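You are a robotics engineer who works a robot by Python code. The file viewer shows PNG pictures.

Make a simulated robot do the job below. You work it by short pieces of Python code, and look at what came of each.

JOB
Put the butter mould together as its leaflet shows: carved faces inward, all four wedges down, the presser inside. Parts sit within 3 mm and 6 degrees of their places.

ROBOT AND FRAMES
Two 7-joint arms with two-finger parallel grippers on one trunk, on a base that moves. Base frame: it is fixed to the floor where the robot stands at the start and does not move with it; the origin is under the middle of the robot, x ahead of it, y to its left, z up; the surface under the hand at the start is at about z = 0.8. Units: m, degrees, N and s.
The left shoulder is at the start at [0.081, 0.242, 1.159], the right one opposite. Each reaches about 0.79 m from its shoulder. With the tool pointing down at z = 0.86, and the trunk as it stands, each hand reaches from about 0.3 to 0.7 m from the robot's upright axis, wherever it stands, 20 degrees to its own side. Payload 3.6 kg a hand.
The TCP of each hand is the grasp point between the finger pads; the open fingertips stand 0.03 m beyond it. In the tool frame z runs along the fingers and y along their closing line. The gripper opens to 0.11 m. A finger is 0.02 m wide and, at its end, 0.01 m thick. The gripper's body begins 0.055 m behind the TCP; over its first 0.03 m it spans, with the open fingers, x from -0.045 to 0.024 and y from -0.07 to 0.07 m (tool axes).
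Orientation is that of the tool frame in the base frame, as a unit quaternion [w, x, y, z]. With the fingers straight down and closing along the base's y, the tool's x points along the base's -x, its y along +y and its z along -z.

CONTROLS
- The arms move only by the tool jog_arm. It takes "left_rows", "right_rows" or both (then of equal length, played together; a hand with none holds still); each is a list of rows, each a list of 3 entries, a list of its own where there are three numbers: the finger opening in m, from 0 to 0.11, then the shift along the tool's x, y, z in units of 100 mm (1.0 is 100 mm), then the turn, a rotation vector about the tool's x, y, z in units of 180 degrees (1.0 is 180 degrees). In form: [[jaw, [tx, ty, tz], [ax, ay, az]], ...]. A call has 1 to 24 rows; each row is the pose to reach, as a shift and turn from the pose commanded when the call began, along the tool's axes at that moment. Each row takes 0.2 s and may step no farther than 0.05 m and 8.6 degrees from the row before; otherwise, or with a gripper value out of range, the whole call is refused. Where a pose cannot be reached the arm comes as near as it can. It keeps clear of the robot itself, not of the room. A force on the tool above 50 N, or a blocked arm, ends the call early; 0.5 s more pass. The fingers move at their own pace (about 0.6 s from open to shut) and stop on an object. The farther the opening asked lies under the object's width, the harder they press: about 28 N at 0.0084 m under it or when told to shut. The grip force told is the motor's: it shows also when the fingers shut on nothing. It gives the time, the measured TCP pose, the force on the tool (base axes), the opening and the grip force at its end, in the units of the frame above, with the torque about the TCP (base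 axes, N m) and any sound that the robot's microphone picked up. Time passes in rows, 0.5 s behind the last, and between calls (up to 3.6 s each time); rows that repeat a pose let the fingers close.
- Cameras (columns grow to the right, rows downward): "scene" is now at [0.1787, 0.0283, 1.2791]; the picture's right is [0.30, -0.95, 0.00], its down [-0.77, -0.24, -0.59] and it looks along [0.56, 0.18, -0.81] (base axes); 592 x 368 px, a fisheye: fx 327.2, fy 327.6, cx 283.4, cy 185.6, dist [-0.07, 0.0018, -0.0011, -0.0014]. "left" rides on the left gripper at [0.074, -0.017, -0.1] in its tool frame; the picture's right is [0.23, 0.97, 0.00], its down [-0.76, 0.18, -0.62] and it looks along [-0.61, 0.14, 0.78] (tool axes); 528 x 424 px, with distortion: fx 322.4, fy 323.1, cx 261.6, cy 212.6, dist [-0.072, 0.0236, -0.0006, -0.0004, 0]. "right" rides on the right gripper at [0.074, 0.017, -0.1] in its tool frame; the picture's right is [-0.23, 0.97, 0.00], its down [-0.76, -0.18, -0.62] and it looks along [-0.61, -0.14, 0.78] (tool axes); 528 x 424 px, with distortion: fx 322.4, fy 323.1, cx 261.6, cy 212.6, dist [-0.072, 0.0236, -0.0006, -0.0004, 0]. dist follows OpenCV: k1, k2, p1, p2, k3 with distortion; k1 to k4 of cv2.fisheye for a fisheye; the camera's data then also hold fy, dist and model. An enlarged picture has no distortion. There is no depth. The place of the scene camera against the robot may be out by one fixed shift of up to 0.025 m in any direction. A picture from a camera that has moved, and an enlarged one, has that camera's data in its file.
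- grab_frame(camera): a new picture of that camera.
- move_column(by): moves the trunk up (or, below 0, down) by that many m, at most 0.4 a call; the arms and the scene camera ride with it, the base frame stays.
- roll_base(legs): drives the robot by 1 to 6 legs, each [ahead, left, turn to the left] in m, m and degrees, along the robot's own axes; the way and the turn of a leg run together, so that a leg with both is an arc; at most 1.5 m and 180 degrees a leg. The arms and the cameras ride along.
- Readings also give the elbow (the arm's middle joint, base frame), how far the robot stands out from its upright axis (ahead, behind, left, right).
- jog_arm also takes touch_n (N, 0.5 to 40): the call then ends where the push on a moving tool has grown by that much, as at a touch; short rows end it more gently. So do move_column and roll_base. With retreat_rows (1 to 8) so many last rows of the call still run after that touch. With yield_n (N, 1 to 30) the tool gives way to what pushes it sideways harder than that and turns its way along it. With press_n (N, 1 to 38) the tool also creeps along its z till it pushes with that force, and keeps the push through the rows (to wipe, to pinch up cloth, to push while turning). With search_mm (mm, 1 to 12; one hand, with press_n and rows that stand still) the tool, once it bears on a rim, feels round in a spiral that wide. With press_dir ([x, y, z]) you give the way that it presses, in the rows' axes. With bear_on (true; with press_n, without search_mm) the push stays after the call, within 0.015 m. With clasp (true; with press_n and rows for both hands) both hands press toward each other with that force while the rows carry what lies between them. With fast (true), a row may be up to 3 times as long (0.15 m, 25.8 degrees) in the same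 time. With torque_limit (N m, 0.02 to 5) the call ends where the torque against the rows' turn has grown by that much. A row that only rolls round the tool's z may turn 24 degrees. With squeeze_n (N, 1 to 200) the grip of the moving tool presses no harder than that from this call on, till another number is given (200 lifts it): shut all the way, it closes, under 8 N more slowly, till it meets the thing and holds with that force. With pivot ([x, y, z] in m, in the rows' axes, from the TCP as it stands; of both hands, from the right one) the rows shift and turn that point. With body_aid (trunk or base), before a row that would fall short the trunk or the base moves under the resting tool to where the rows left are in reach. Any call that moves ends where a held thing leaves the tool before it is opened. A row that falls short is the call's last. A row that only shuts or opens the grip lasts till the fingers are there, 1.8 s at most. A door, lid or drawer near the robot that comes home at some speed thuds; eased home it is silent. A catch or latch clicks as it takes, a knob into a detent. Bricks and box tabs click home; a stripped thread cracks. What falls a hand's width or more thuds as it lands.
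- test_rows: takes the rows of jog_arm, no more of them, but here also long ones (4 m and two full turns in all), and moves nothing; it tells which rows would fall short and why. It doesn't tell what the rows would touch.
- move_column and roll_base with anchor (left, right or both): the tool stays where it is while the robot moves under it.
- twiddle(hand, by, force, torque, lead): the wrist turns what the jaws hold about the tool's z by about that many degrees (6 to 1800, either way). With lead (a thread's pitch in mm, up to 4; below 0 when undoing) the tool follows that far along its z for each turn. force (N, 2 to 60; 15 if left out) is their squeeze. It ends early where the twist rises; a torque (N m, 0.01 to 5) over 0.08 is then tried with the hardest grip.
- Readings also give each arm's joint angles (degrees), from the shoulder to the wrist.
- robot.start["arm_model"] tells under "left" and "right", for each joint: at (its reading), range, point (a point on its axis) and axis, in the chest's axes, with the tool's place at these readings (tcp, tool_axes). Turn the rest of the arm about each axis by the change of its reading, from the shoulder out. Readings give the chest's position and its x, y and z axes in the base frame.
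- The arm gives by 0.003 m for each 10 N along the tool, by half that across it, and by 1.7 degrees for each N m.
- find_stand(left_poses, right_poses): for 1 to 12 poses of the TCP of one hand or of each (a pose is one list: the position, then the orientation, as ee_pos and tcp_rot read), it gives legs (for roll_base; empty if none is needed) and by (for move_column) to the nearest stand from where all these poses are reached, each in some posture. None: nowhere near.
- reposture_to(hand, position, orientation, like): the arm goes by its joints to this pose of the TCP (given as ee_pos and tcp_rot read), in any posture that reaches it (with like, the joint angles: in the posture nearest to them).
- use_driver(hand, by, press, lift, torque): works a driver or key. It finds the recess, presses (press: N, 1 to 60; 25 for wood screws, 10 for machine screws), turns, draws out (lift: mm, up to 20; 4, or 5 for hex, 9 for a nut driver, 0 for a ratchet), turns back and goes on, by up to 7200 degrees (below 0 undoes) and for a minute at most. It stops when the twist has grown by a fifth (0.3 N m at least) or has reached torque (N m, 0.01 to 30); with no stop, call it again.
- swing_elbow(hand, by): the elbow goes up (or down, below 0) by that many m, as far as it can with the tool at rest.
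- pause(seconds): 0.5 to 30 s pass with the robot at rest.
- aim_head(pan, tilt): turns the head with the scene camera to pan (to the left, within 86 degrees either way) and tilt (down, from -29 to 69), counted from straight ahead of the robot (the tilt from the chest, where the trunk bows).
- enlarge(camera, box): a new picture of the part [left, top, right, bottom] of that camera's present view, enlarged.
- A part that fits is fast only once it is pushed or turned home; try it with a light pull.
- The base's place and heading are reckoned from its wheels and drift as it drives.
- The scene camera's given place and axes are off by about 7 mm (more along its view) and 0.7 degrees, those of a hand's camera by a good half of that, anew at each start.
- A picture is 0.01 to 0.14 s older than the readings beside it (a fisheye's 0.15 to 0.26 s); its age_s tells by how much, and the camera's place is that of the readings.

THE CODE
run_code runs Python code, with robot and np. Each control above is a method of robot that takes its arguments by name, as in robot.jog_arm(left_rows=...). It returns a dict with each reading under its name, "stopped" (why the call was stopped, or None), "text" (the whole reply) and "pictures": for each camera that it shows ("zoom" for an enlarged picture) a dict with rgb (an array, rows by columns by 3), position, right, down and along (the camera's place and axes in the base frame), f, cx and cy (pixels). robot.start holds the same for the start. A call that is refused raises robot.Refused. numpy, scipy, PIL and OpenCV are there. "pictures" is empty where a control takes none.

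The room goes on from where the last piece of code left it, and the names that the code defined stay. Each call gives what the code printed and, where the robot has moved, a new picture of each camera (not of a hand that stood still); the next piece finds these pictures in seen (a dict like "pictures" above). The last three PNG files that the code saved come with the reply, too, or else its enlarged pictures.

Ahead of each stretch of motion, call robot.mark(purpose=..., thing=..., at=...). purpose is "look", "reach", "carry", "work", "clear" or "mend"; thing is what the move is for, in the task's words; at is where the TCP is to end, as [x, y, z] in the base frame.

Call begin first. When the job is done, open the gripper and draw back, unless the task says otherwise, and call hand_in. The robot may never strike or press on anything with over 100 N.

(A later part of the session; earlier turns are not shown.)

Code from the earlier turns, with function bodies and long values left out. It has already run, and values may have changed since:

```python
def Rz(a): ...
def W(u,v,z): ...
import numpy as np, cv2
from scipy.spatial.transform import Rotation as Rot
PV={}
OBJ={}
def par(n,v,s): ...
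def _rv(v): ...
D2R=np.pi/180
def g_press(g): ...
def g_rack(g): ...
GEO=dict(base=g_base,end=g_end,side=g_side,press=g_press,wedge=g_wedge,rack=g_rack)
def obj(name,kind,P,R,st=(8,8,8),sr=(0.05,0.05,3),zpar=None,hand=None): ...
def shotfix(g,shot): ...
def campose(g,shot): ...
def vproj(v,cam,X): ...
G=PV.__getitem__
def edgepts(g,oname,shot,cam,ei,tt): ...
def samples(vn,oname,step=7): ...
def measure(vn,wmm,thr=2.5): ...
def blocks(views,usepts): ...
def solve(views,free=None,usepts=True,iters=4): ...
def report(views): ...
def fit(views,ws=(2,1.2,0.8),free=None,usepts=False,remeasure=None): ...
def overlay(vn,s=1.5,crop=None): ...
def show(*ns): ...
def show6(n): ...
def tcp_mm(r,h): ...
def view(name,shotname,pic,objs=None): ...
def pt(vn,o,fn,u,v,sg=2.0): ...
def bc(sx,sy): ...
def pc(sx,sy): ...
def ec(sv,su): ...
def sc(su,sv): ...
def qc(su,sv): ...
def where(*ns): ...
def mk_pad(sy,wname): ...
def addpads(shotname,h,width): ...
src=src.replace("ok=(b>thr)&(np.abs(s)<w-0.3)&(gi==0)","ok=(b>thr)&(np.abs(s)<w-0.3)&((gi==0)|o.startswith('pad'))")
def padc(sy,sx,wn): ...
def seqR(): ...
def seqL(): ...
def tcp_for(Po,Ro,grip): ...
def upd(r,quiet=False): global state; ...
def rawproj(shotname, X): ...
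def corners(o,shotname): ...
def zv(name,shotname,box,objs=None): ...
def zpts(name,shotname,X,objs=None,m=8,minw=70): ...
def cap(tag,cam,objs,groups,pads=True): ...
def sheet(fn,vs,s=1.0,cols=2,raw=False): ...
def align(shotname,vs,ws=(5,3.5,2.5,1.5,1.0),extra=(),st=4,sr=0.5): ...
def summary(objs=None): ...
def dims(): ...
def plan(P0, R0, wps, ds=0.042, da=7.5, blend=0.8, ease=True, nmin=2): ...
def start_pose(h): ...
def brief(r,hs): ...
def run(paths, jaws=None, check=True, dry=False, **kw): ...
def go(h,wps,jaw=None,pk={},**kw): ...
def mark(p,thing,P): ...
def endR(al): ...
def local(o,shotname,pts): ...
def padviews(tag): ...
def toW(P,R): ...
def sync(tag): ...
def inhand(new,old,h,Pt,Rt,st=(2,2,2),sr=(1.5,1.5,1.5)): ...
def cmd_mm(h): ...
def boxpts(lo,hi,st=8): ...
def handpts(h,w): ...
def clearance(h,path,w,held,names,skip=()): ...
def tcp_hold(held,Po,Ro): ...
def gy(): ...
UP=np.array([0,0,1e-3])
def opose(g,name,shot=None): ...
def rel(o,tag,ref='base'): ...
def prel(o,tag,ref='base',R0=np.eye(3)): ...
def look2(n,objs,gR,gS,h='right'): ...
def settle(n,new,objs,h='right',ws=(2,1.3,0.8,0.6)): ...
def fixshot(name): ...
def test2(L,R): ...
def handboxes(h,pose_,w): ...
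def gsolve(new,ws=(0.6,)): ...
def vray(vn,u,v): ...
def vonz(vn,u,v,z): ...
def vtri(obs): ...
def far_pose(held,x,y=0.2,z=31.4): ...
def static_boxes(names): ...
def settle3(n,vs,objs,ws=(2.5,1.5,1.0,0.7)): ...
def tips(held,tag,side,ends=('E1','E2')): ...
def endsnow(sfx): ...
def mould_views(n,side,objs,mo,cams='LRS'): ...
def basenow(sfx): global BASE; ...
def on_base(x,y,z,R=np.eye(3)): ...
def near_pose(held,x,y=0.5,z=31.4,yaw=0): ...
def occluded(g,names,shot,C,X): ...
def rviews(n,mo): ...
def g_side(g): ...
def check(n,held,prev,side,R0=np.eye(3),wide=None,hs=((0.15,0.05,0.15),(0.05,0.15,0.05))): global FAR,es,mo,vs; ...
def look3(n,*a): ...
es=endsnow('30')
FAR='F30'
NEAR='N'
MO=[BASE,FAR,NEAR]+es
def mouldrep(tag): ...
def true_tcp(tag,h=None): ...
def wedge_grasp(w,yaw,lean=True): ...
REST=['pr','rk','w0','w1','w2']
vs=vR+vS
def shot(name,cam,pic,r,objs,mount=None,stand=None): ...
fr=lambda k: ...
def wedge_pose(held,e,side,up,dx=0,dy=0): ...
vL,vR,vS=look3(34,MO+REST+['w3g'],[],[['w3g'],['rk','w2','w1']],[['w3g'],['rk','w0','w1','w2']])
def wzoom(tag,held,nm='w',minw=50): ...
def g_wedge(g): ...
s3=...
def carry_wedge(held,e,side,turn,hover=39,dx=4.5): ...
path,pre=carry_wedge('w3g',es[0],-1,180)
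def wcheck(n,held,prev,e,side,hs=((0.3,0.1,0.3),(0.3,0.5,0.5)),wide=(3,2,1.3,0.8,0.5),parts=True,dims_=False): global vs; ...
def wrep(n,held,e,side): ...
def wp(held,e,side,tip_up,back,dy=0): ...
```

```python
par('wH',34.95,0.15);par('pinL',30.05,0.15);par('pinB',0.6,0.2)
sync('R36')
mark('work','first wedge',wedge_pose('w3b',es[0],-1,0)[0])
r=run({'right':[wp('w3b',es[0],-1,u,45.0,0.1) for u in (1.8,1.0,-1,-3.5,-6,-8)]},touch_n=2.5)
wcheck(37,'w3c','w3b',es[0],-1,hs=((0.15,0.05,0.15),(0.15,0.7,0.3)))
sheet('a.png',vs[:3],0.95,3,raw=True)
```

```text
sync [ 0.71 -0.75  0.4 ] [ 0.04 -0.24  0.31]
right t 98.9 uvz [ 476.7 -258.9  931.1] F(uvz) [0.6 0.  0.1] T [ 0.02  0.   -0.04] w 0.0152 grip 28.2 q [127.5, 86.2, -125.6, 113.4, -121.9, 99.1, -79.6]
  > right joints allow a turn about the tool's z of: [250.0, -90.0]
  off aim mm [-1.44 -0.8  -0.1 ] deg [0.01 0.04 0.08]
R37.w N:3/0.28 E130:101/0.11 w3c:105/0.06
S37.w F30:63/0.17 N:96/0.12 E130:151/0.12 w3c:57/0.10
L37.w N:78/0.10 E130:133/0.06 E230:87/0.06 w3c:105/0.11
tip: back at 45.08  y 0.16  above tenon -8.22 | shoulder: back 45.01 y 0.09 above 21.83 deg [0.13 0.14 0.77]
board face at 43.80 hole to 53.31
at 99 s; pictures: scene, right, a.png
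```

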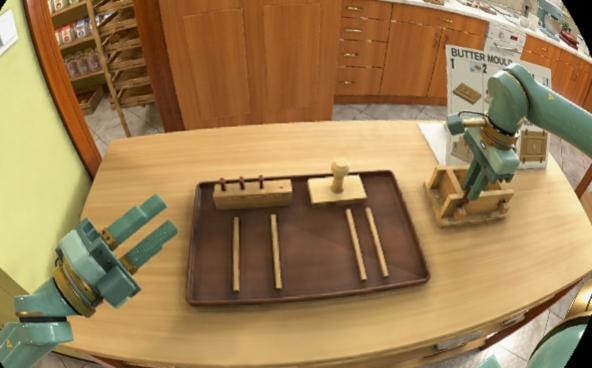

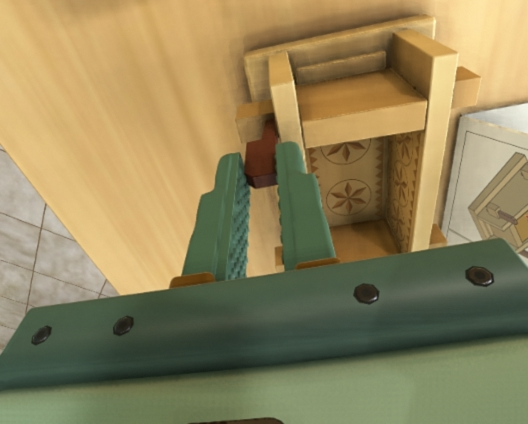

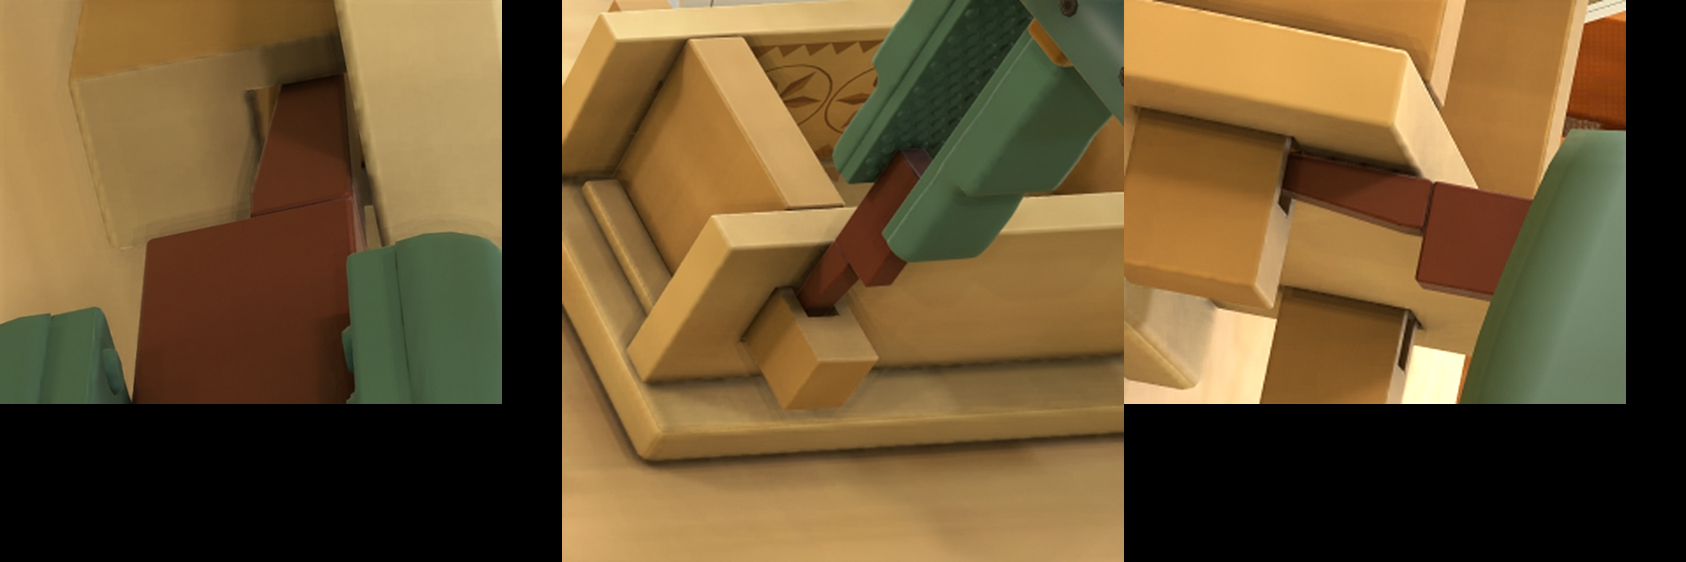

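```python
sync('R37')
def wsh(held,e,side,up,back,dy=0): return wedge_pose(held,e,side,up,dx=back-44.2,dy=dy)
r=run({'right':[wsh('w3c',es[0],-1,u,b) for u,b in ((18,44.7),(13,44.5),(8,44.3),(4,44.2),(2,44.2),(0.7,44.2),(-0.3,44.2),(-1.2,44.2),(-2,44.2))]},touch_n=6)
wcheck(38,'w3d','w3c',es[0],-1,hs=((0.2,0.05,0.7),(0.15,0.7,0.3)))
sheet('a.png',vs[:3],0.95,3,raw=True)
```

```text
sync [-0.24  0.38 -0.16] [0.07 0.16 0.14]
right t 101.5 uvz [ 478.4 -259.4  908.9] F(uvz) [-0.8 -0.3  2.9] T [-0.03  0.04  0.  ] w 0.0152 grip 28.0 q [124.0, 85.2, -126.4, 112.4, -120.9, 93.7, -76.1]
STOPPED stopped in row 9 (right hand): the force on the tool changed by as much as was asked; the commanded pose now lies on the row's line, as far along as the tool got
  > right joints allow a turn about the tool's z of: [240.0, -90.0]
  > stopped in row 9 (right hand): the force on the tool changed by as much as was asked; the commanded pose now lies on the row's line, as far along as the tool got
  off aim mm [-0.25 -1.79  1.71] deg [ 0.    0.1  -0.44]
R38.w N:2/0.26 E130:99/0.07 w3d:23/0.04
S38.w F30:57/0.26 N:86/0.13 E130:87/0.07 w3d:26/0.10
L38.w N:96/0.16 E130:141/0.12 E230:49/0.12 w3d:79/0.19
tip: back at 44.23  y 0.06  above tenon -30.22 | shoulder: back 44.11 y 0.13 above -0.17 deg [-0.14  0.22 -0.04]
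board face at 43.89 hole to 53.31
at 101 s; pictures: scene, right, a.png
```

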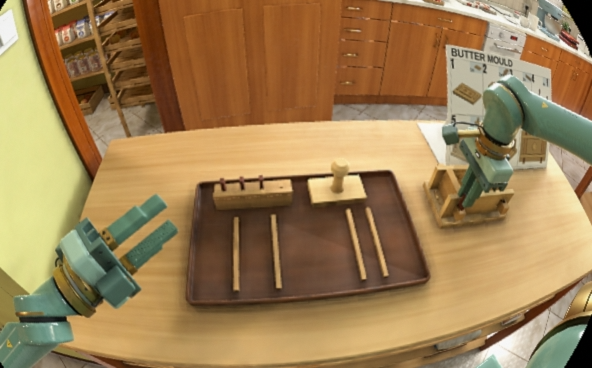

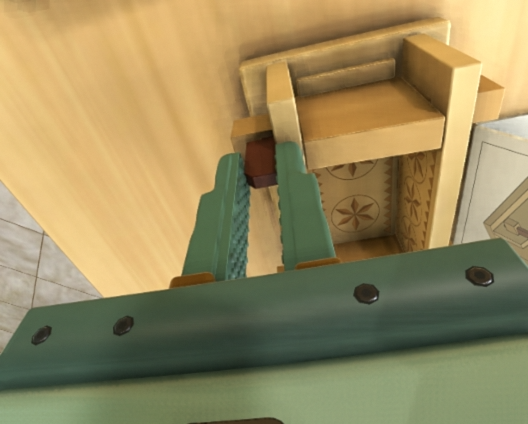

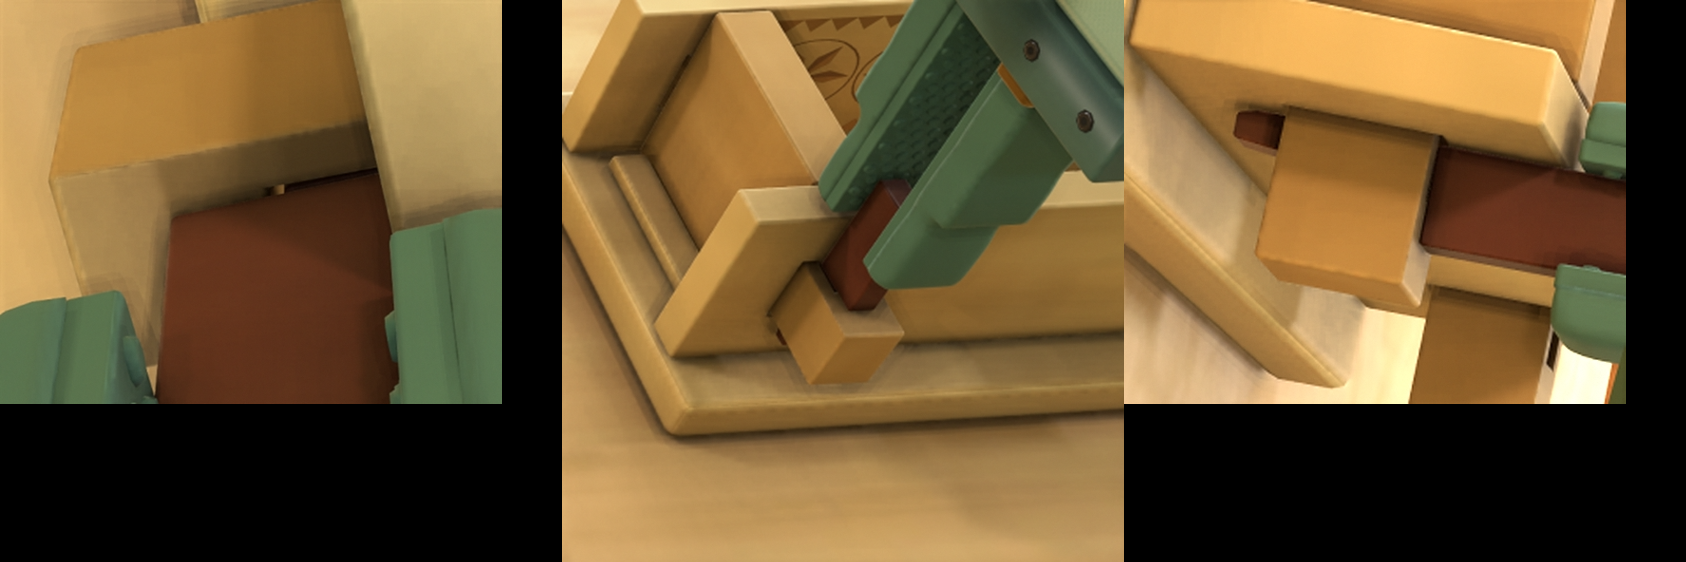

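```python
def seat(name,e,side):
    P,R=opose(G,e);obj(name,'wedge',P+R@np.array([side*44.1,0,PV['tH']/2+PV['wH']]),R@Rz(0 if side>0 else 180),st=(0.5,0.5,0.7),sr=(1,1,2));REST.append(name)
def to_next(n,w,yaw,what,prev):
    global vs
    P0,R0=start_pose('right');g=wedge_grasp(w,yaw,True);pre=(g[0]-0.040*g[1][:,2],g[1])
    a=(P0+UP*45,R0);mid=((P0+pre[0])/2,Rot.from_matrix([R0,pre[1]]).mean().as_matrix());mid[0][2]=0.975
    path=plan(P0,R0,[a,mid,(pre[0]+UP*28+W(0,-0.02,0),pre[1]),pre],blend=0.6)
    clearance('right',path,0.03,None,MO+REST)
    mark('clear',prev,a[0]);r=run({'right':[(P0,R0)]},{'right':[0.028]},check=False)
    mark('reach',what,g[0]);r=run({'right':path},{'right':0.03})
    look3(n,MO+REST,[],[],[]);tag=f'R{n}';ws_=[x for x in REST if x[0]=='w']
    vs=[zpts(tag+'.w',tag,corners(w,tag),[w,'rk']),zpts(tag+'.rk',tag,corners('rk',tag),['rk']+ws_),zpts(f'S{n}.rk',f'S{n}',corners('rk',f'S{n}'),['rk']+ws_),
        zpts(f'S{n}.m',f'S{n}',np.vstack([corners(o,f'S{n}') for o in MO]),MO[1:]+[k for k in REST if k[0]=='K'])]
    fit(vs,ws=(3,2,1.3),free=lambda k:k.split('.')[0] in (tag,f'S{n}'))
    fit(vs,ws=(1.0,0.6),free=lambda k:k.split('.')[0] in (tag,f'S{n}',w));report(vs);show6(tag);where(w);sync(tag)
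sync('R38');seat('K1',es[0],-1)
to_next(39,'w2',-90,'second wedge','first wedge')
sheet('a.png',[vs[0],vs[3]],1.1)
```

```text
sync [ 0.6   2.01 -0.14] [-0.   0.2  0.1]
rows 13 clear: [('fing/K1', (9.5, 0)), ('fing/N', (22.3, 0)), ('fing/E130', (22.4, 0)), ('fing/w2', (28.7, 12))]
right t 102.7 uvz [ 477.5 -258.7  907.2] F(uvz) [ 0.6 -0.2 -0.8] T [ 0.   -0.02 -0.04] w 0.0281 grip 0.1 q [123.8, 85.2, -126.4, 112.5, -120.9, 93.6, -76.0]
  > right joints allow a turn about the tool's z of: [250.0, -90.0]
  off aim mm [-1.43 -1.32 -1.56] deg [ 0.  -0.2 -0.1]
right t 105.8 uvz [584.4 113.9 928.3] F(uvz) [-0.2 -0.8  0. ] T [-0.01  0.01 -0.03] w 0.0299 grip 0.0 q [105.7, 19.7, -106.7, 76.6, -110.8, 90.5, -47.0]
  > right joints allow a turn about the tool's z of: [240.0, -120.0]
  off aim mm [-1.65 -1.61 -1.36] deg [-0.01 -0.18  0.28]
R39.w w2:179/0.15 rk:21/0.07
R39.rk rk:75/0.11 w1:82/0.14 w2:71/0.16
S39.rk rk:146/0.16 w0:66/0.17 w1:66/0.16 w2:42/0.17
S39.m F30:101/0.22 N:113/0.18 E130:78/0.18 E230:67/0.27 K1:39/0.20
R39.tx=0.89(0.15) R39.ty=-0.77(0.09) R39.tz=-0.56(0.19) R39.rx=-0.09(0.08) R39.ry=0.37(0.10) R39.rz=-0.08(0.05)
w2 [580.94 115.74 871.95] rot [-0.42 -2.35 -2.27] sd [0.06 0.07 0.  ]
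sync [-1.26  0.21 -1.3 ] [-0.07  0.29  0.27]
at 106 s; pictures: scene, right, a.png
```

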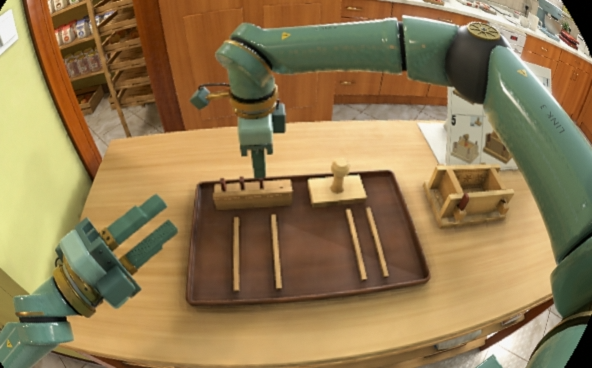

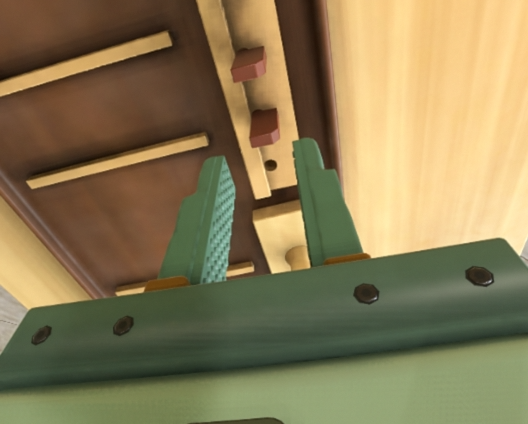

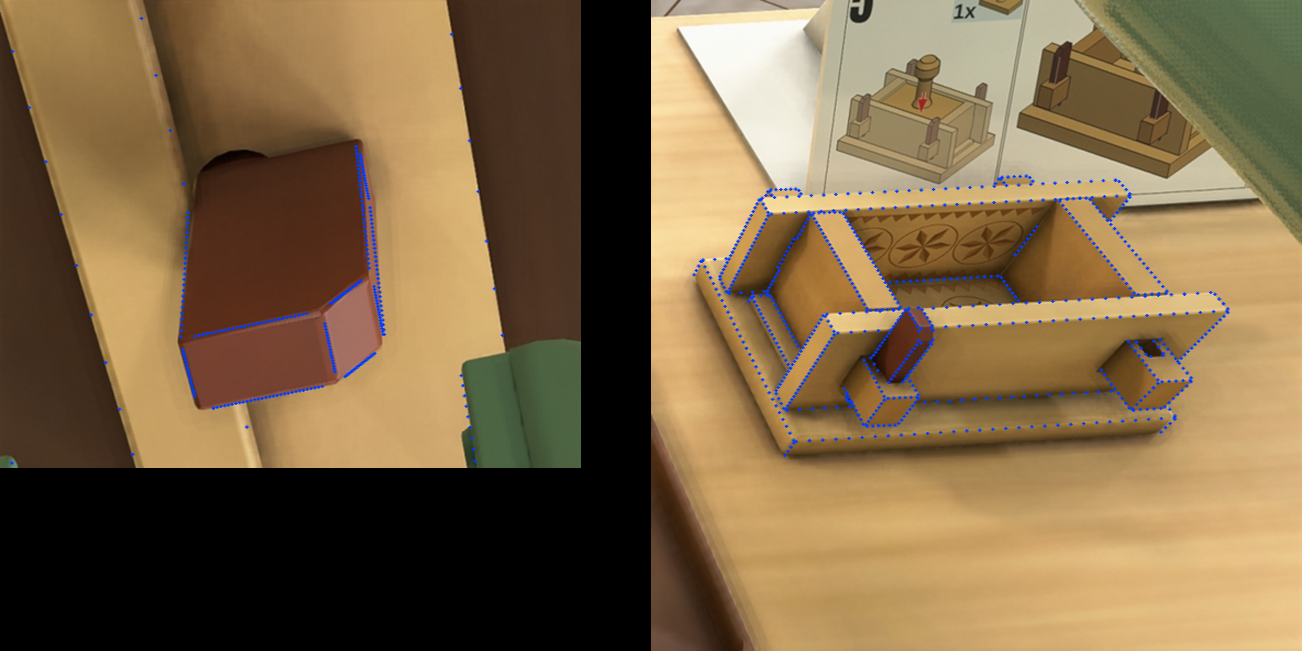

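```python
def pick(n,w,yaw,what,e,side):
    global vs
    g=wedge_grasp(w,yaw,True);ax=-g[1][:,2]
    path=plan(*start_pose('right'),[(g[0]+ax*0.02,g[1]),g],ds=0.016,blend=0.4);m=len(path)
    r=run({'right':path+[g]*2},{'right':list(np.linspace(0.03,0.026,m))+[0.026,0.0]})
    assert 0.0145<r['right_width']<0.0165 and not r['stopped']
    inhand(w+'h',w,'right',*cmd_mm('right'),st=(1.2,0.2,1.2),sr=(0.7,1.2,1.2));OBJ[w+'h']['P'][1]=np.sign(OBJ[w+'h']['P'][1])*7.9
    REST.remove(w)
    mark('carry',what,wedge_pose(w+'h',e,side,0)[0])
    r=run({'right':[(g[0]+ax*d,g[1]) for d in (0.006,0.018,0.036,0.052,0.06)]})
    look3(n,MO+REST+[w+'h'],[],[],[]);tag=f'R{n}';ws_=[x for x in REST if x[0]=='w']
    vs=[wzoom(tag,w+'h'),wzoom(f'S{n}',w+'h'),zpts(tag+'.rk',tag,corners('rk',tag),['rk']+ws_),zpts(f'S{n}.rk',f'S{n}',corners('rk',f'S{n}'),['rk']+ws_)]
    fit(vs[2:],ws=(3,2,1.3),free=lambda k:k.split('.')[0] in (tag,f'S{n}'))
    fit(vs,ws=(2,1.3,0.8,0.5),free=lambda k:k.split('.')[0] in (tag,f'S{n}',w+'h'));report(vs);show6(w+'h');print(opose(G,w+'h')[0]);sync(tag)
pick(40,'w2',-90,'second wedge',es[1],-1)
path,pre=carry_wedge('w2h',es[1],-1,-180)
print([int(round(p[0][2]*1000)) for p in path]);clearance('right',path,0.016,'w2h',MO+REST)
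sheet('a.png',vs[:2],1.1)
```

```text
right t 107.5 uvz [589.8 115.  890.5] F(uvz) [-0.8 -1.2  1. ] T [-0.04 -0.01  0.  ] w 0.0151 grip 27.4 q [101.4, 18.3, -107.5, 73.2, -111.9, 87.2, -46.1]
  > right joints allow a turn about the tool's z of: [240.0, -120.0]
  off aim mm [ 1.55 -0.61  0.85] deg [ 0.06 -0.47 -0.21]
right t 108.9 uvz [584.8 114.6 952.1] F(uvz) [-0.8 -0.2 -0.8] T [-0.02  0.01 -0.02] w 0.0151 grip 27.7 q [108.3, 19.5, -106.6, 76.2, -109.6, 93.1, -47.9]
  > right joints allow a turn about the tool's z of: [240.0, -120.0]
  off aim mm [-0.93 -1.43  2.5 ] deg [ 0.16 -0.4  -0.21]
R40.w w2h:191/0.06
S40.w w2h:74/0.10
R40.rk rk:49/0.07 w1:75/0.14
S40.rk rk:147/0.15 w0:66/0.18 w1:67/0.15
w2h.tx=-0.48(0.15) w2h.ty=0.06(0.07) w2h.tz=1.26(0.23) w2h.rx=1.18(0.08) w2h.ry=0.55(0.09) w2h.rz=-1.63(0.34)
[-0.4807 -7.8427 18.6392]
sync [0.22 0.08 1.55] [-0.02 -0.38 -0.27]
[955, 959, 963, 967, 971, 975, 979, 983, 987, 991, 993, 993, 991, 989, 987, 985, 984, 982, 980, 978, 976, 974, 959, 950]
rows 24 clear: [('held/N', (5.0, 23)), ('held/E230', (8.9, 23)), ('held/K1', (9.2, 16)), ('held/pr', (20.7, 5)), ('held/E130', (23.7, 16)), ('held/rk', (26.5, 0))]
at 109 s; pictures: scene, right, a.png
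```

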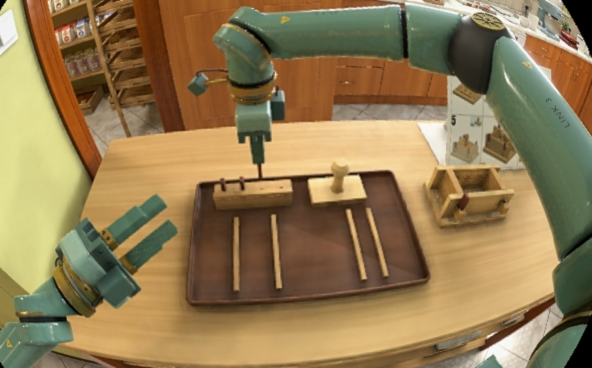

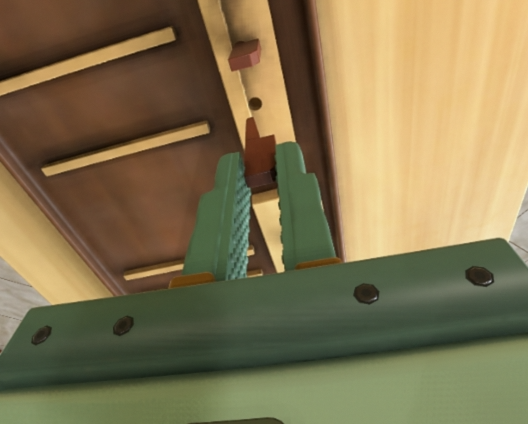

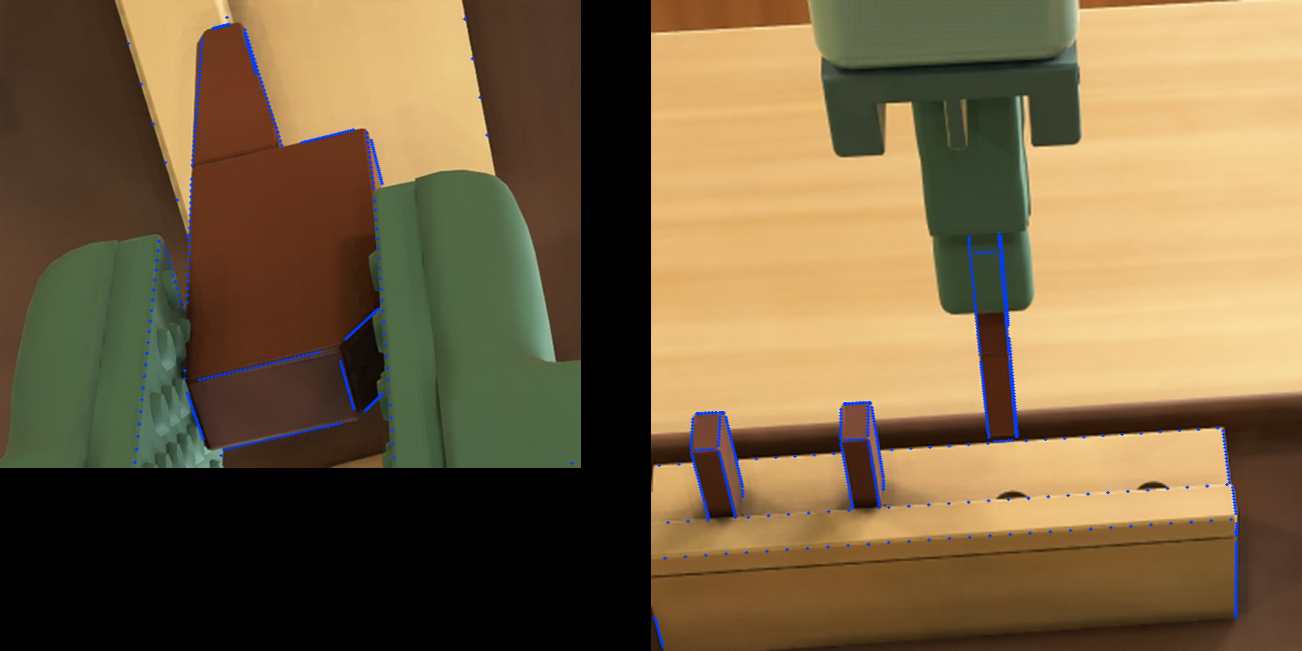

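```python
def carry_wedge(held,e,side,turn,hover=39,dx=4.5):
    P0,R0=start_pose('right');pre=wedge_pose(held,e,side,hover,dx=dx);Rb=Rz(-turn)@pre[1]
    def m(f,z):
        P=P0*(1-f)+pre[0]*f+W(-0.012 if side<0 else 0,0,0);P[2]=z;return P,Rz(turn*f)@Rot.from_matrix([R0,Rb]).mean(weights=[1-f,f]).as_matrix()
    c=(pre[0]+UP*26+W(side*0.001,0,0),pre[1])
    return plan(P0,R0,[m(0.33,0.995),m(0.84,0.998),c],da=8.45 if turn else 8,blend=1.0 if turn else 0.5,ease=not turn)+[(pre[0]+UP*10,pre[1]),pre],pre
path,pre=carry_wedge('w2h',es[1],-1,-180);clearance('right',path,0.016,'w2h',MO+REST)
r=run({'right':path})
wcheck(41,'w2a','w2h',es[1],-1);show6('R41');show6('w2a')
sheet('a.png',vs[:3],0.95,3)
```

```text
rows 24 clear: [('held/N', (5.0, 23)), ('held/E230', (8.9, 23)), ('held/K1', (21.7, 16)), ('held/pr', (26.8, 5)), ('held/rk', (28.5, 0))]
TEST: 24 rows; right hand would fall short: row 22, 23, 24 (row 22: joint 7 at its end (1 is at the shoulder); short by 0.007 m and 104.0 degrees; another posture of the arm reaches the last pose; with body_aid the robot looks for a place from which the rows are in reach)
R41.w w2a:149/0.08
S41.w F30:68/0.21 N:73/0.21 E130:42/0.26 E230:42/0.29 w2a:20/0.44 K1:30/0.48
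L41.w N:17/0.09 E130:75/0.08 E230:123/0.06 K1:103/0.19
tip: back at -31.83  y 505.31  above tenon 11.26 | shoulder: back -30.92 y 505.06 above 41.29 deg [   2.71    0.7  -178.1 ]
board face at 44.06 hole to 53.31
R41.tx=0.32(0.42) R41.ty=-1.44(0.24) R41.tz=0.26(0.43) R41.rx=-0.10(0.14) R41.ry=-0.04(0.15) R41.rz=0.03(0.15)
w2a.tx=-0.18(0.16) w2a.ty=-0.02(0.06) w2a.tz=0.06(0.22) w2a.rx=-0.03(0.08) w2a.ry=0.20(0.18) w2a.rz=-0.01(0.38)
at 109 s; pictures: scene, a.png
```

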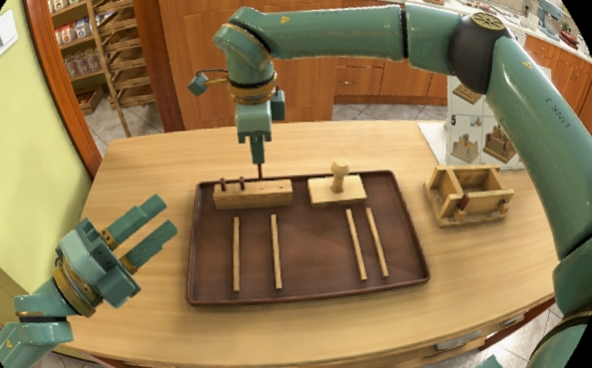

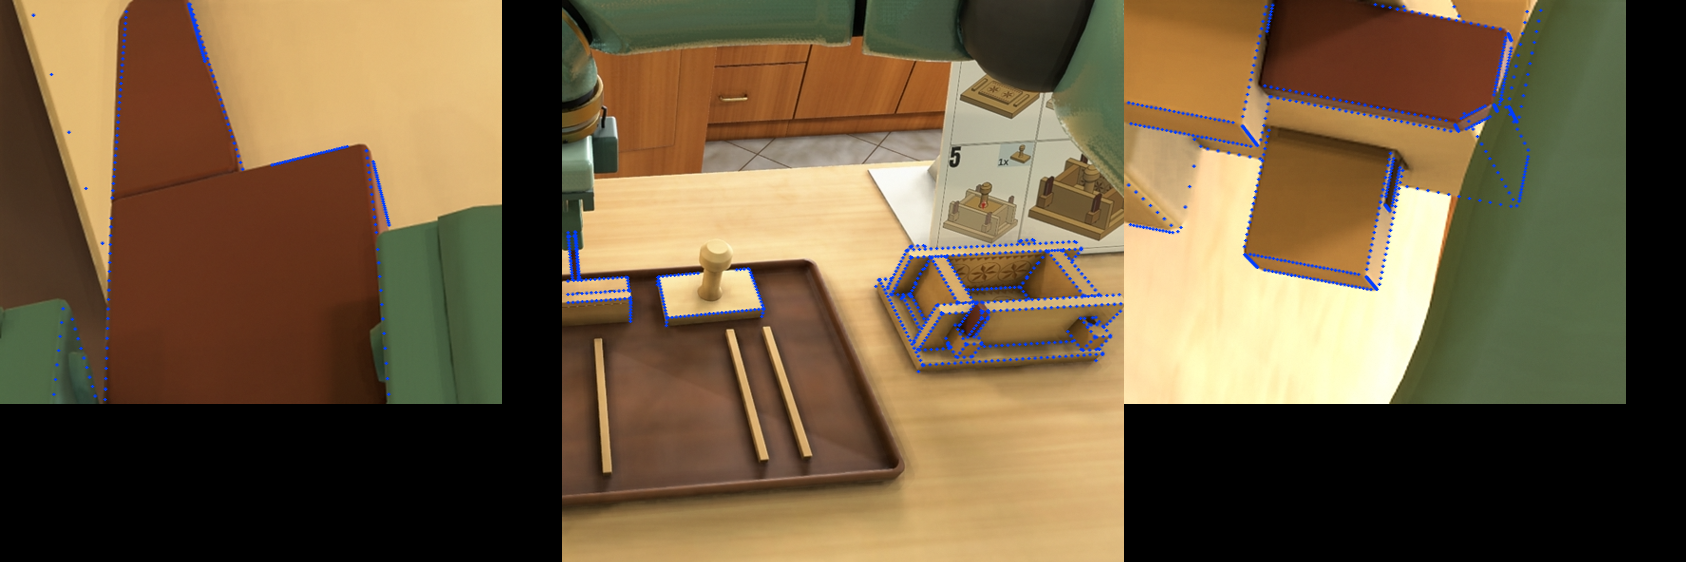

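```python
def mkrows(P0,R0,poses,jaws):
    rows=[];prev=np.zeros(3)
    for (P,R),j in zip(poses,jaws):
        v=Rot.from_matrix(R0.T@R).as_rotvec();a=np.linalg.norm(v)
        if a>2.0:
            alt=v*(1-2*np.pi/a)
            if np.linalg.norm(alt-prev)<np.linalg.norm(v-prev): v=alt
        prev=v;rows.append([float(j),[float(x) for x in R0.T@(P-P0)*10],[float(x) for x in v/np.pi]])
    return rows
print(np.round([r_[2] for r_ in mkrows(*start_pose('right'),path,[0]*24)][-5:],3))
r=run({'right':path})
assert r is not None
wcheck(42,'w2b','w2h',es[1],-1);show6('R42');show6('w2b')
sheet('a.png',vs[:3],0.95,3)
```

```text
[[ 0.008 -0.033  0.917]
 [ 0.008 -0.034  0.963]
 [ 0.008 -0.035  1.009]
 [ 0.008 -0.035  1.009]
 [ 0.008 -0.035  1.009]]
right t 114.1 uvz [ 469.9 -386.4  949. ] F(uvz) [-0.  -0.1  0.1] T [ 0.01 -0.01  0.01] w 0.0151 grip 28.1 q [113.5, 97.3, -104.4, 98.8, -126.0, 109.0, 73.3]
  > right joints allow a turn about the tool's z of: [100.0, -240.0]
  off aim mm [ 0.82 -1.45 -0.94] deg [ 0.14 -0.41  0.02]
R42.w N:10/0.18 E230:138/0.11 w2b:132/0.09
S42.w F30:34/0.13 N:44/0.09 E230:129/0.16 w2b:70/0.12
L42.w N:6/0.10 E130:7/0.07 E230:94/0.07 w2b:13/0.10 K1:101/0.17
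tip: back at 46.76  y 1.26  above tenon 9.11 | shoulder: back 46.85 y 0.97 above 39.16 deg [ 0.55 -0.17 -0.76]
board face at 43.96 hole to 53.31
R42.tx=-0.24(0.11) R42.ty=-0.80(0.16) R42.tz=0.69(0.13) R42.rx=0.13(0.06) R42.ry=0.40(0.05) R42.rz=0.10(0.05)
w2b.tx=0.25(0.11) w2b.ty=-0.04(0.05) w2b.tz=0.14(0.13) w2b.rx=0.11(0.07) w2b.ry=-0.33(0.10) w2b.rz=1.03(0.30)
at 114 s; pictures: scene, right, a.png
```

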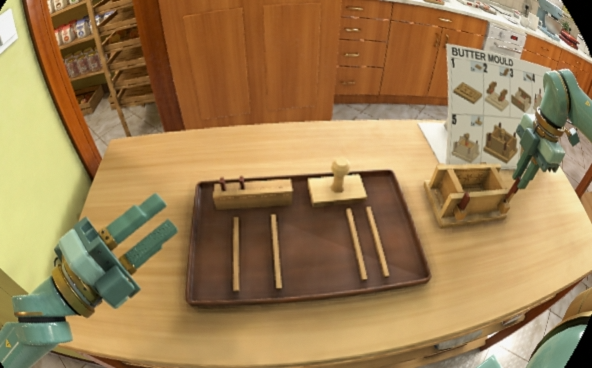

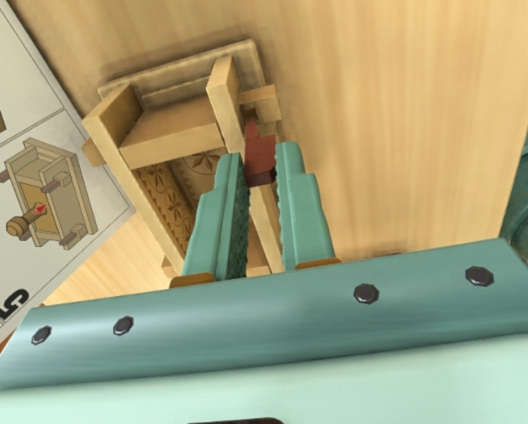

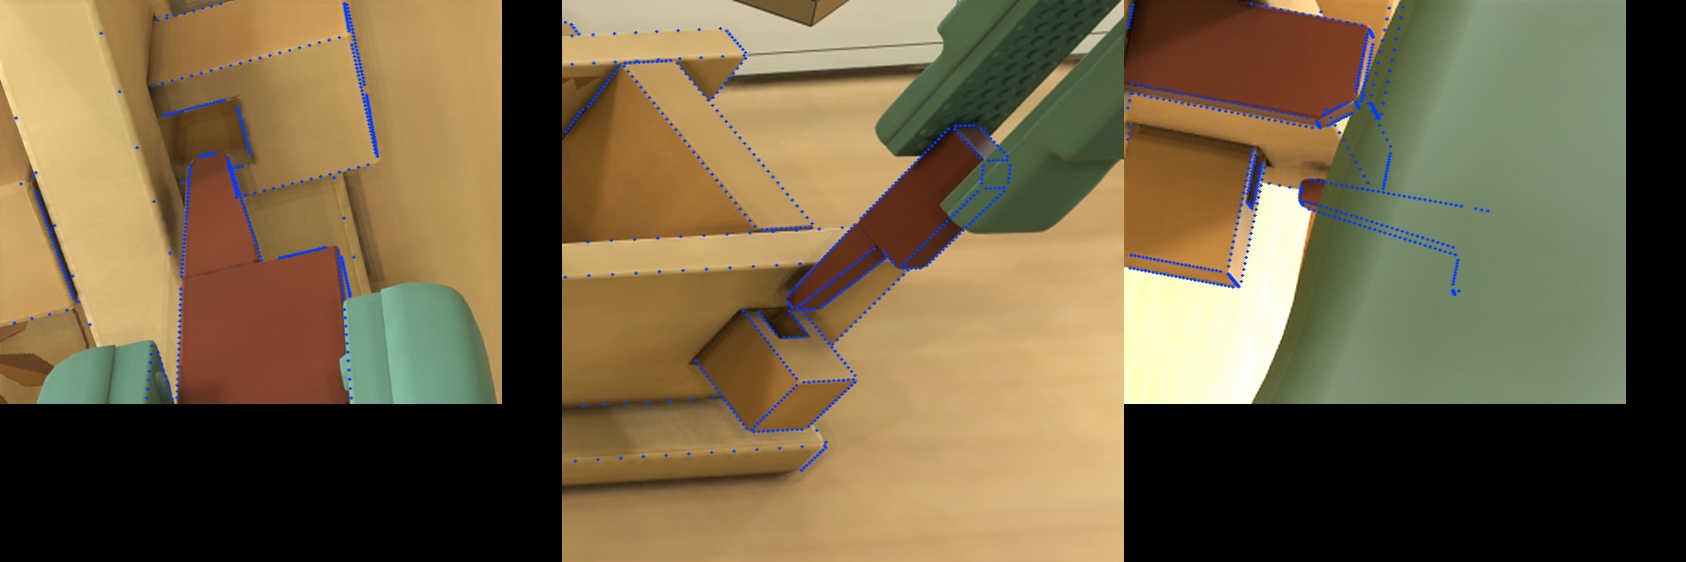

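```python
sync('R42')
r=run({'right':[wp('w2b',es[1],-1,5.5,45.8),wp('w2b',es[1],-1,3,45.4),wp('w2b',es[1],-1,2.0,45.3)]})
wcheck(43,'w2c','w2b',es[1],-1,hs=((0.15,0.05,0.15),(0.15,0.2,0.3)))
sheet('a.png',vs[:3],0.95,3,raw=True)
```

```text
sync [1.63 0.72 0.3 ] [ 0.23 -0.07  0.25]
right t 115.0 uvz [ 471.1 -387.5  943.3] F(uvz) [-0.1 -0.4 -0.3] T [ 0.03 -0.01  0.  ] w 0.0151 grip 28.1 q [112.7, 96.8, -105.2, 98.5, -125.8, 107.2, 73.6]
  > right joints allow a turn about the tool's z of: [100.0, -240.0]
  off aim mm [-1.28 -2.66  0.14] deg [-0.34 -0.4  -0.24]
R43.w N:7/0.16 E230:157/0.18 w2c:138/0.09
S43.w F30:34/0.15 N:43/0.15 E230:134/0.23 w2c:67/0.21
L43.w N:4/0.05 E130:23/0.13 E230:105/0.06 w2c:23/0.19 K1:101/0.19
tip: back at 45.19  y -0.99  above tenon 1.34 | shoulder: back 45.20 y -0.83 above 31.39 deg [-0.31 -0.01 -0.23]
board face at 44.03 hole to 53.31
at 115 s; pictures: scene, right, a.png
```

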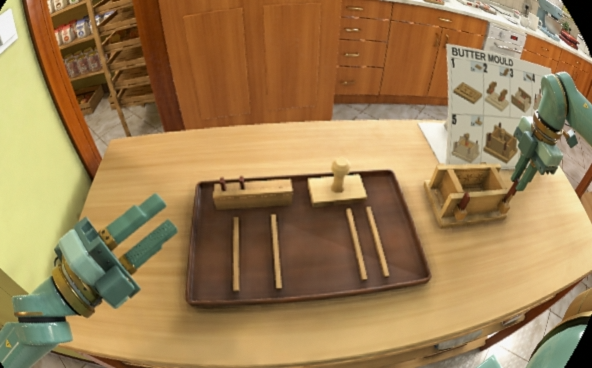

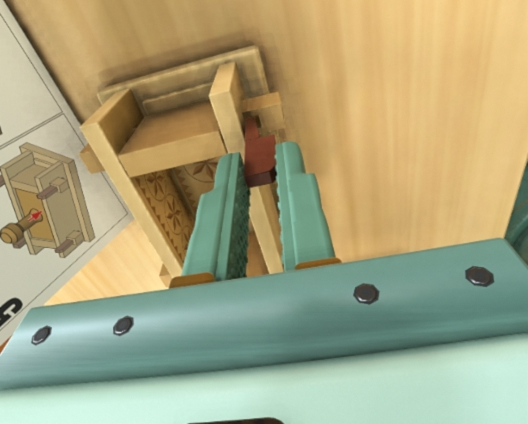

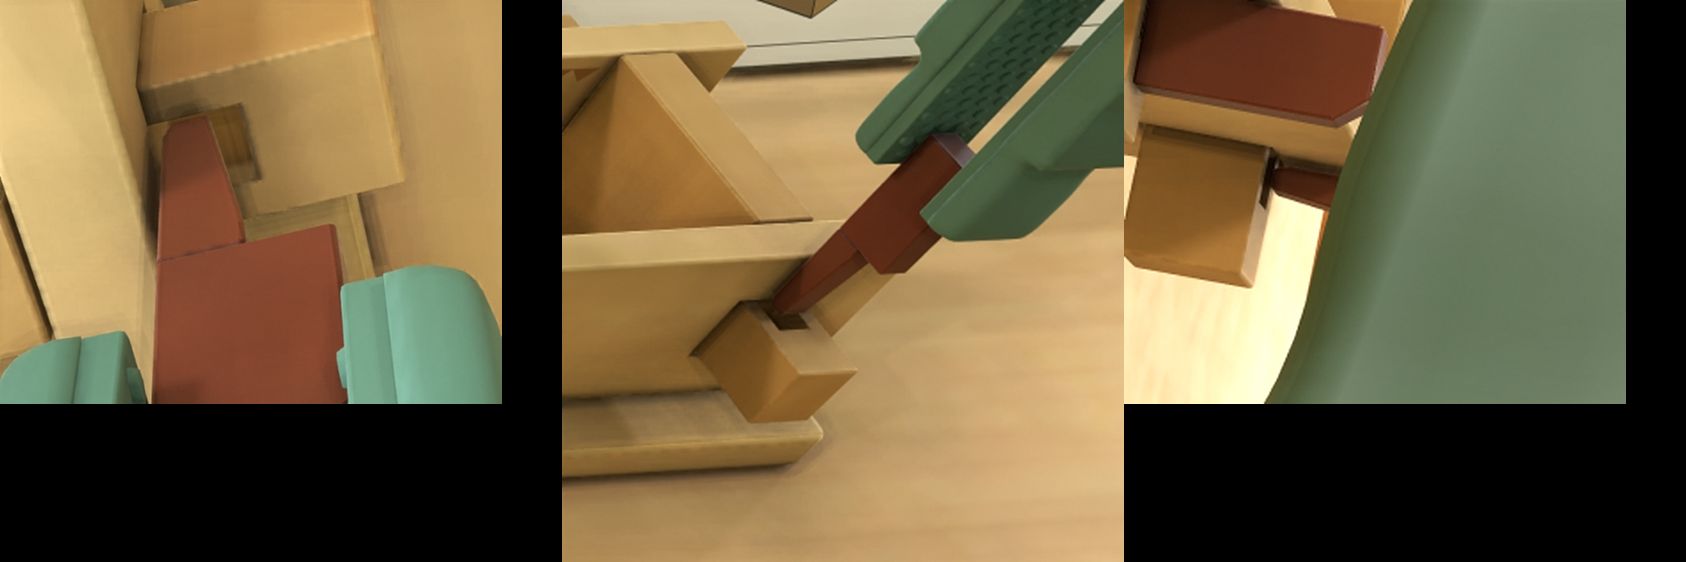

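```python
def drive(held,e,side,u0,what,dy=0.1):
    mark('work',what,wedge_pose(held,e,side,0)[0]);L=PV['pinL']
    seq=[(L+u0,45.1),(L+u0-0.6,45.1),(L-1,45.1),(L-3.5,45.0),(L-7,44.9),(18,44.7),(13,44.5),(8,44.4),(4,44.3),(2,44.3),(0.7,44.3),(-0.3,44.3),(-1.2,44.3),(-2,44.3)]
    return run({'right':[wsh(held,e,side,u,b,dy) for u,b in seq]},touch_n=4.5)
sync('R43')
r=drive('w2c',es[1],-1,1.5,'second wedge')
wcheck(44,'w2d','w2c',es[1],-1,hs=((0.2,0.05,0.7),(0.15,0.7,0.3)))
sheet('a.png',vs[:3],0.95,3,raw=True)
```

```text
sync [ 0.11 -0.32 -0.56] [-0.34 -0.01  0.07]
right t 118.5 uvz [ 471.  -386.9  910.5] F(uvz) [-0.  -0.1  3. ] T [-0.01  0.    0.  ] w 0.0151 grip 27.9 q [110.1, 96.0, -108.8, 97.4, -121.7, 98.7, 77.3]
STOPPED stopped in row 14 (right hand): the force on the tool changed by as much as was asked; the commanded pose now lies on the row's line, as far along as the tool got
  > right joints allow a turn about the tool's z of: [90.0, -250.0]
  > stopped in row 14 (right hand): the force on the tool changed by as much as was asked; the commanded pose now lies on the row's line, as far along as the tool got
  off aim mm [-2.35 -2.35  1.29] deg [ 0.2  -0.32 -0.47]
R44.w N:1/0.16 E230:77/0.07 w2d:33/0.03
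S44.w F30:28/0.20 N:34/0.16 E230:122/0.15 w2d:32/0.17
L44.w N:11/0.11 E130:101/0.09 E230:101/0.07 w2d:42/0.15 K1:98/0.17
tip: back at 44.42  y 0.31  above tenon -29.89 | shoulder: back 44.52 y 0.18 above 0.16 deg [ 0.25 -0.19  0.25]
board face at 43.79 hole to 53.31
at 118 s; pictures: scene, right, a.png
```

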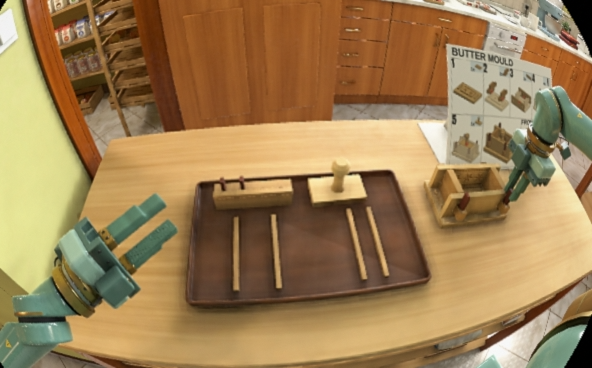

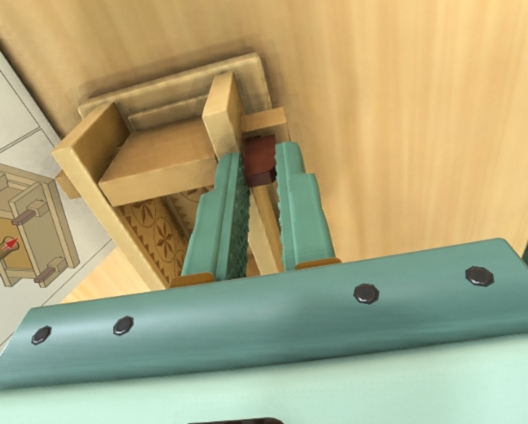

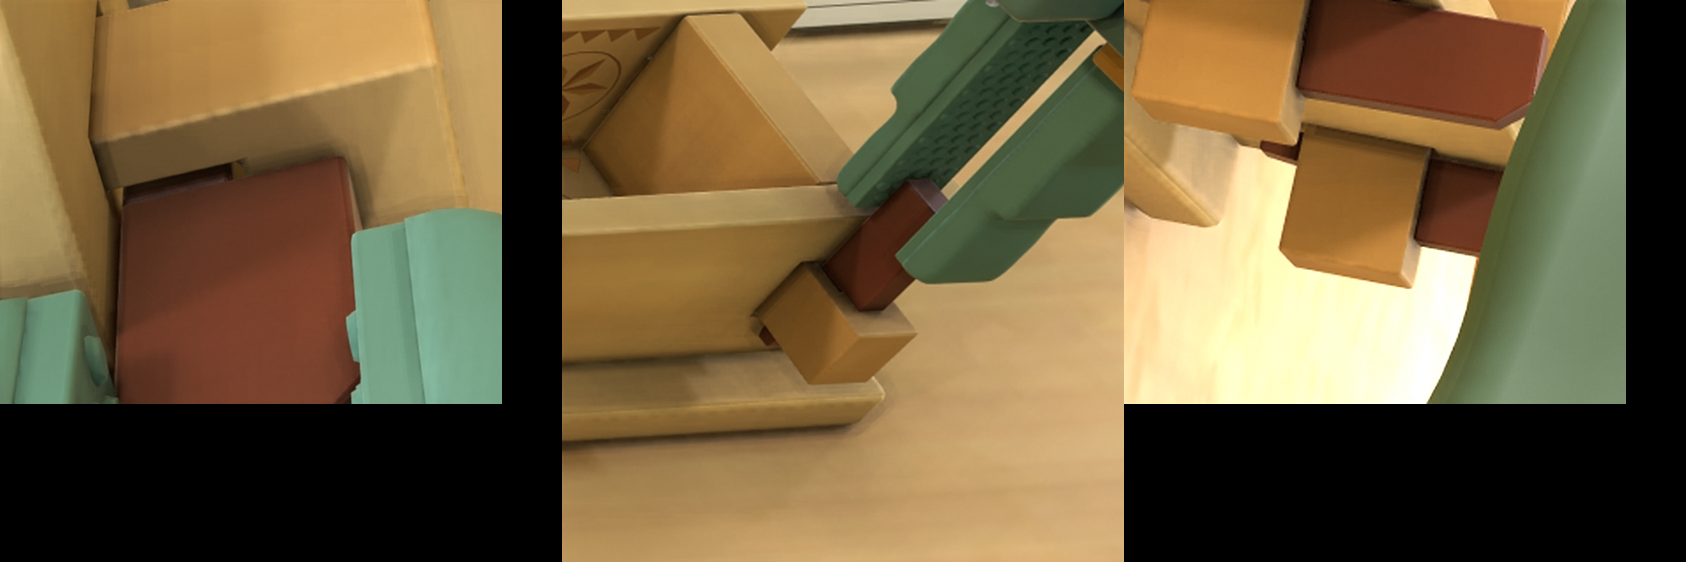

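```python
sync('R44');seat('K2',es[1],-1)
to_next(45,'w1',-270,'third wedge','second wedge')
pick(46,'w1',-270,'third wedge',es[1],1)
path,pre=carry_wedge('w1h',es[1],1,0)
print([int(round(p[0][2]*1000)) for p in path]);clearance('right',path,0.016,'w1h',MO+REST)
sheet('a.png',vs[:2],1.1)
```

```text
sync [1.96 2.65 0.27] [ 0.11 -0.03  0.08]
rows 16 clear: [('fing/K2', (11.7, 0)), ('fing/N', (25.7, 0)), ('fing/E230', (25.7, 0)), ('fing/w1', (28.7, 15))]
right t 119.0 uvz [ 471.5 -385.7  911. ] F(uvz) [-0.5 -0.5 -0.4] T [-0.02  0.01  0.  ] w 0.028 grip 0.1 q [110.0, 95.9, -108.8, 97.4, -121.7, 98.6, 77.3]
  > right joints allow a turn about the tool's z of: [90.0, -250.0]
  off aim mm [-1.47 -1.44  0.23] deg [-0.11  0.03 -0.08]
right t 122.6 uvz [583.5 149.1 927.9] F(uvz) [-0.1 -0.5 -0.1] T [ 0.02 -0.04  0.  ] w 0.0299 grip 0.1 q [99.6, 14.5, -96.3, 70.5, -121.8, 100.0, 129.7]
  > right joints allow a turn about the tool's z of: [60.0, -300.0]
  off aim mm [-3.53 -2.29 -1.76] deg [-0.31  0.24 -0.08]
R45.w w1:161/0.15 rk:24/0.03
R45.rk rk:54/0.11 w0:55/0.23 w1:73/0.17
S45.rk rk:149/0.17 w0:66/0.18 w1:41/0.08
S45.m F30:82/0.15 N:92/0.15 E130:75/0.16 E230:42/0.23 K1:34/0.33 K2:16/0.10
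R45.tx=0.66(0.15) R45.ty=-1.30(0.18) R45.tz=0.59(0.24) R45.rx=-0.02(0.10) R45.ry=0.43(0.10) R45.rz=-0.26(0.06)
w1 [581.83 151.47 871.95] rot [-0.23 -2.44 -1.14] sd [0.07 0.08 0.  ]
sync [-3.27 -0.66 -1.22] [-0.25  0.62 -0.18]
right t 124.3 uvz [589.8 150.1 889.3] F(uvz) [-0.7  0.5  0.5] T [ 0.    0.01 -0.02] w 0.0149 grip 27.9 q [95.3, 13.0, -96.9, 66.5, -123.0, 95.8, 128.7]
  > right joints allow a turn about the tool's z of: [60.0, -300.0]
  off aim mm [ 0.7  -1.29 -0.36] deg [-0.09 -0.63  0.22]
right t 125.8 uvz [585.8 151.3 948.6] F(uvz) [ 1.  -0.4  0.4] T [-0.02  0.02  0.04] w 0.0149 grip 28.7 q [101.9, 14.1, -96.1, 69.8, -120.9, 101.8, 127.3]
  > right joints allow a turn about the tool's z of: [50.0, -300.0]
  off aim mm [-0.78 -0.39 -1.  ] deg [-0.16 -0.54  0.21]
R46.w w1h:169/0.08
S46.w w1h:68/0.07
R46.rk rk:48/0.07
S46.rk rk:150/0.15 w0:66/0.17
w1h.tx=0.58(0.23) w1h.ty=-0.20(0.09) w1h.tz=-0.87(0.34) w1h.rx=-1.04(0.12) w1h.ry=-0.01(0.11) w1h.rz=-0.04(0.37)
[ 0.5769  7.7002 16.5159]
sync [-0.32  0.86 -0.76] [-0.09 -0.6   0.34]
[954, 964, 974, 984, 993, 995, 996, 996, 997, 997, 998, 995, 985, 978, 974, 958, 948]
rows 17 clear: [('held/F30', (4.6, 15)), ('held/E230', (8.9, 16)), ('held/pr', (18.6, 4)), ('held/rk', (27.4, 0))]
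at 126 s; pictures: scene, right, a.png
```

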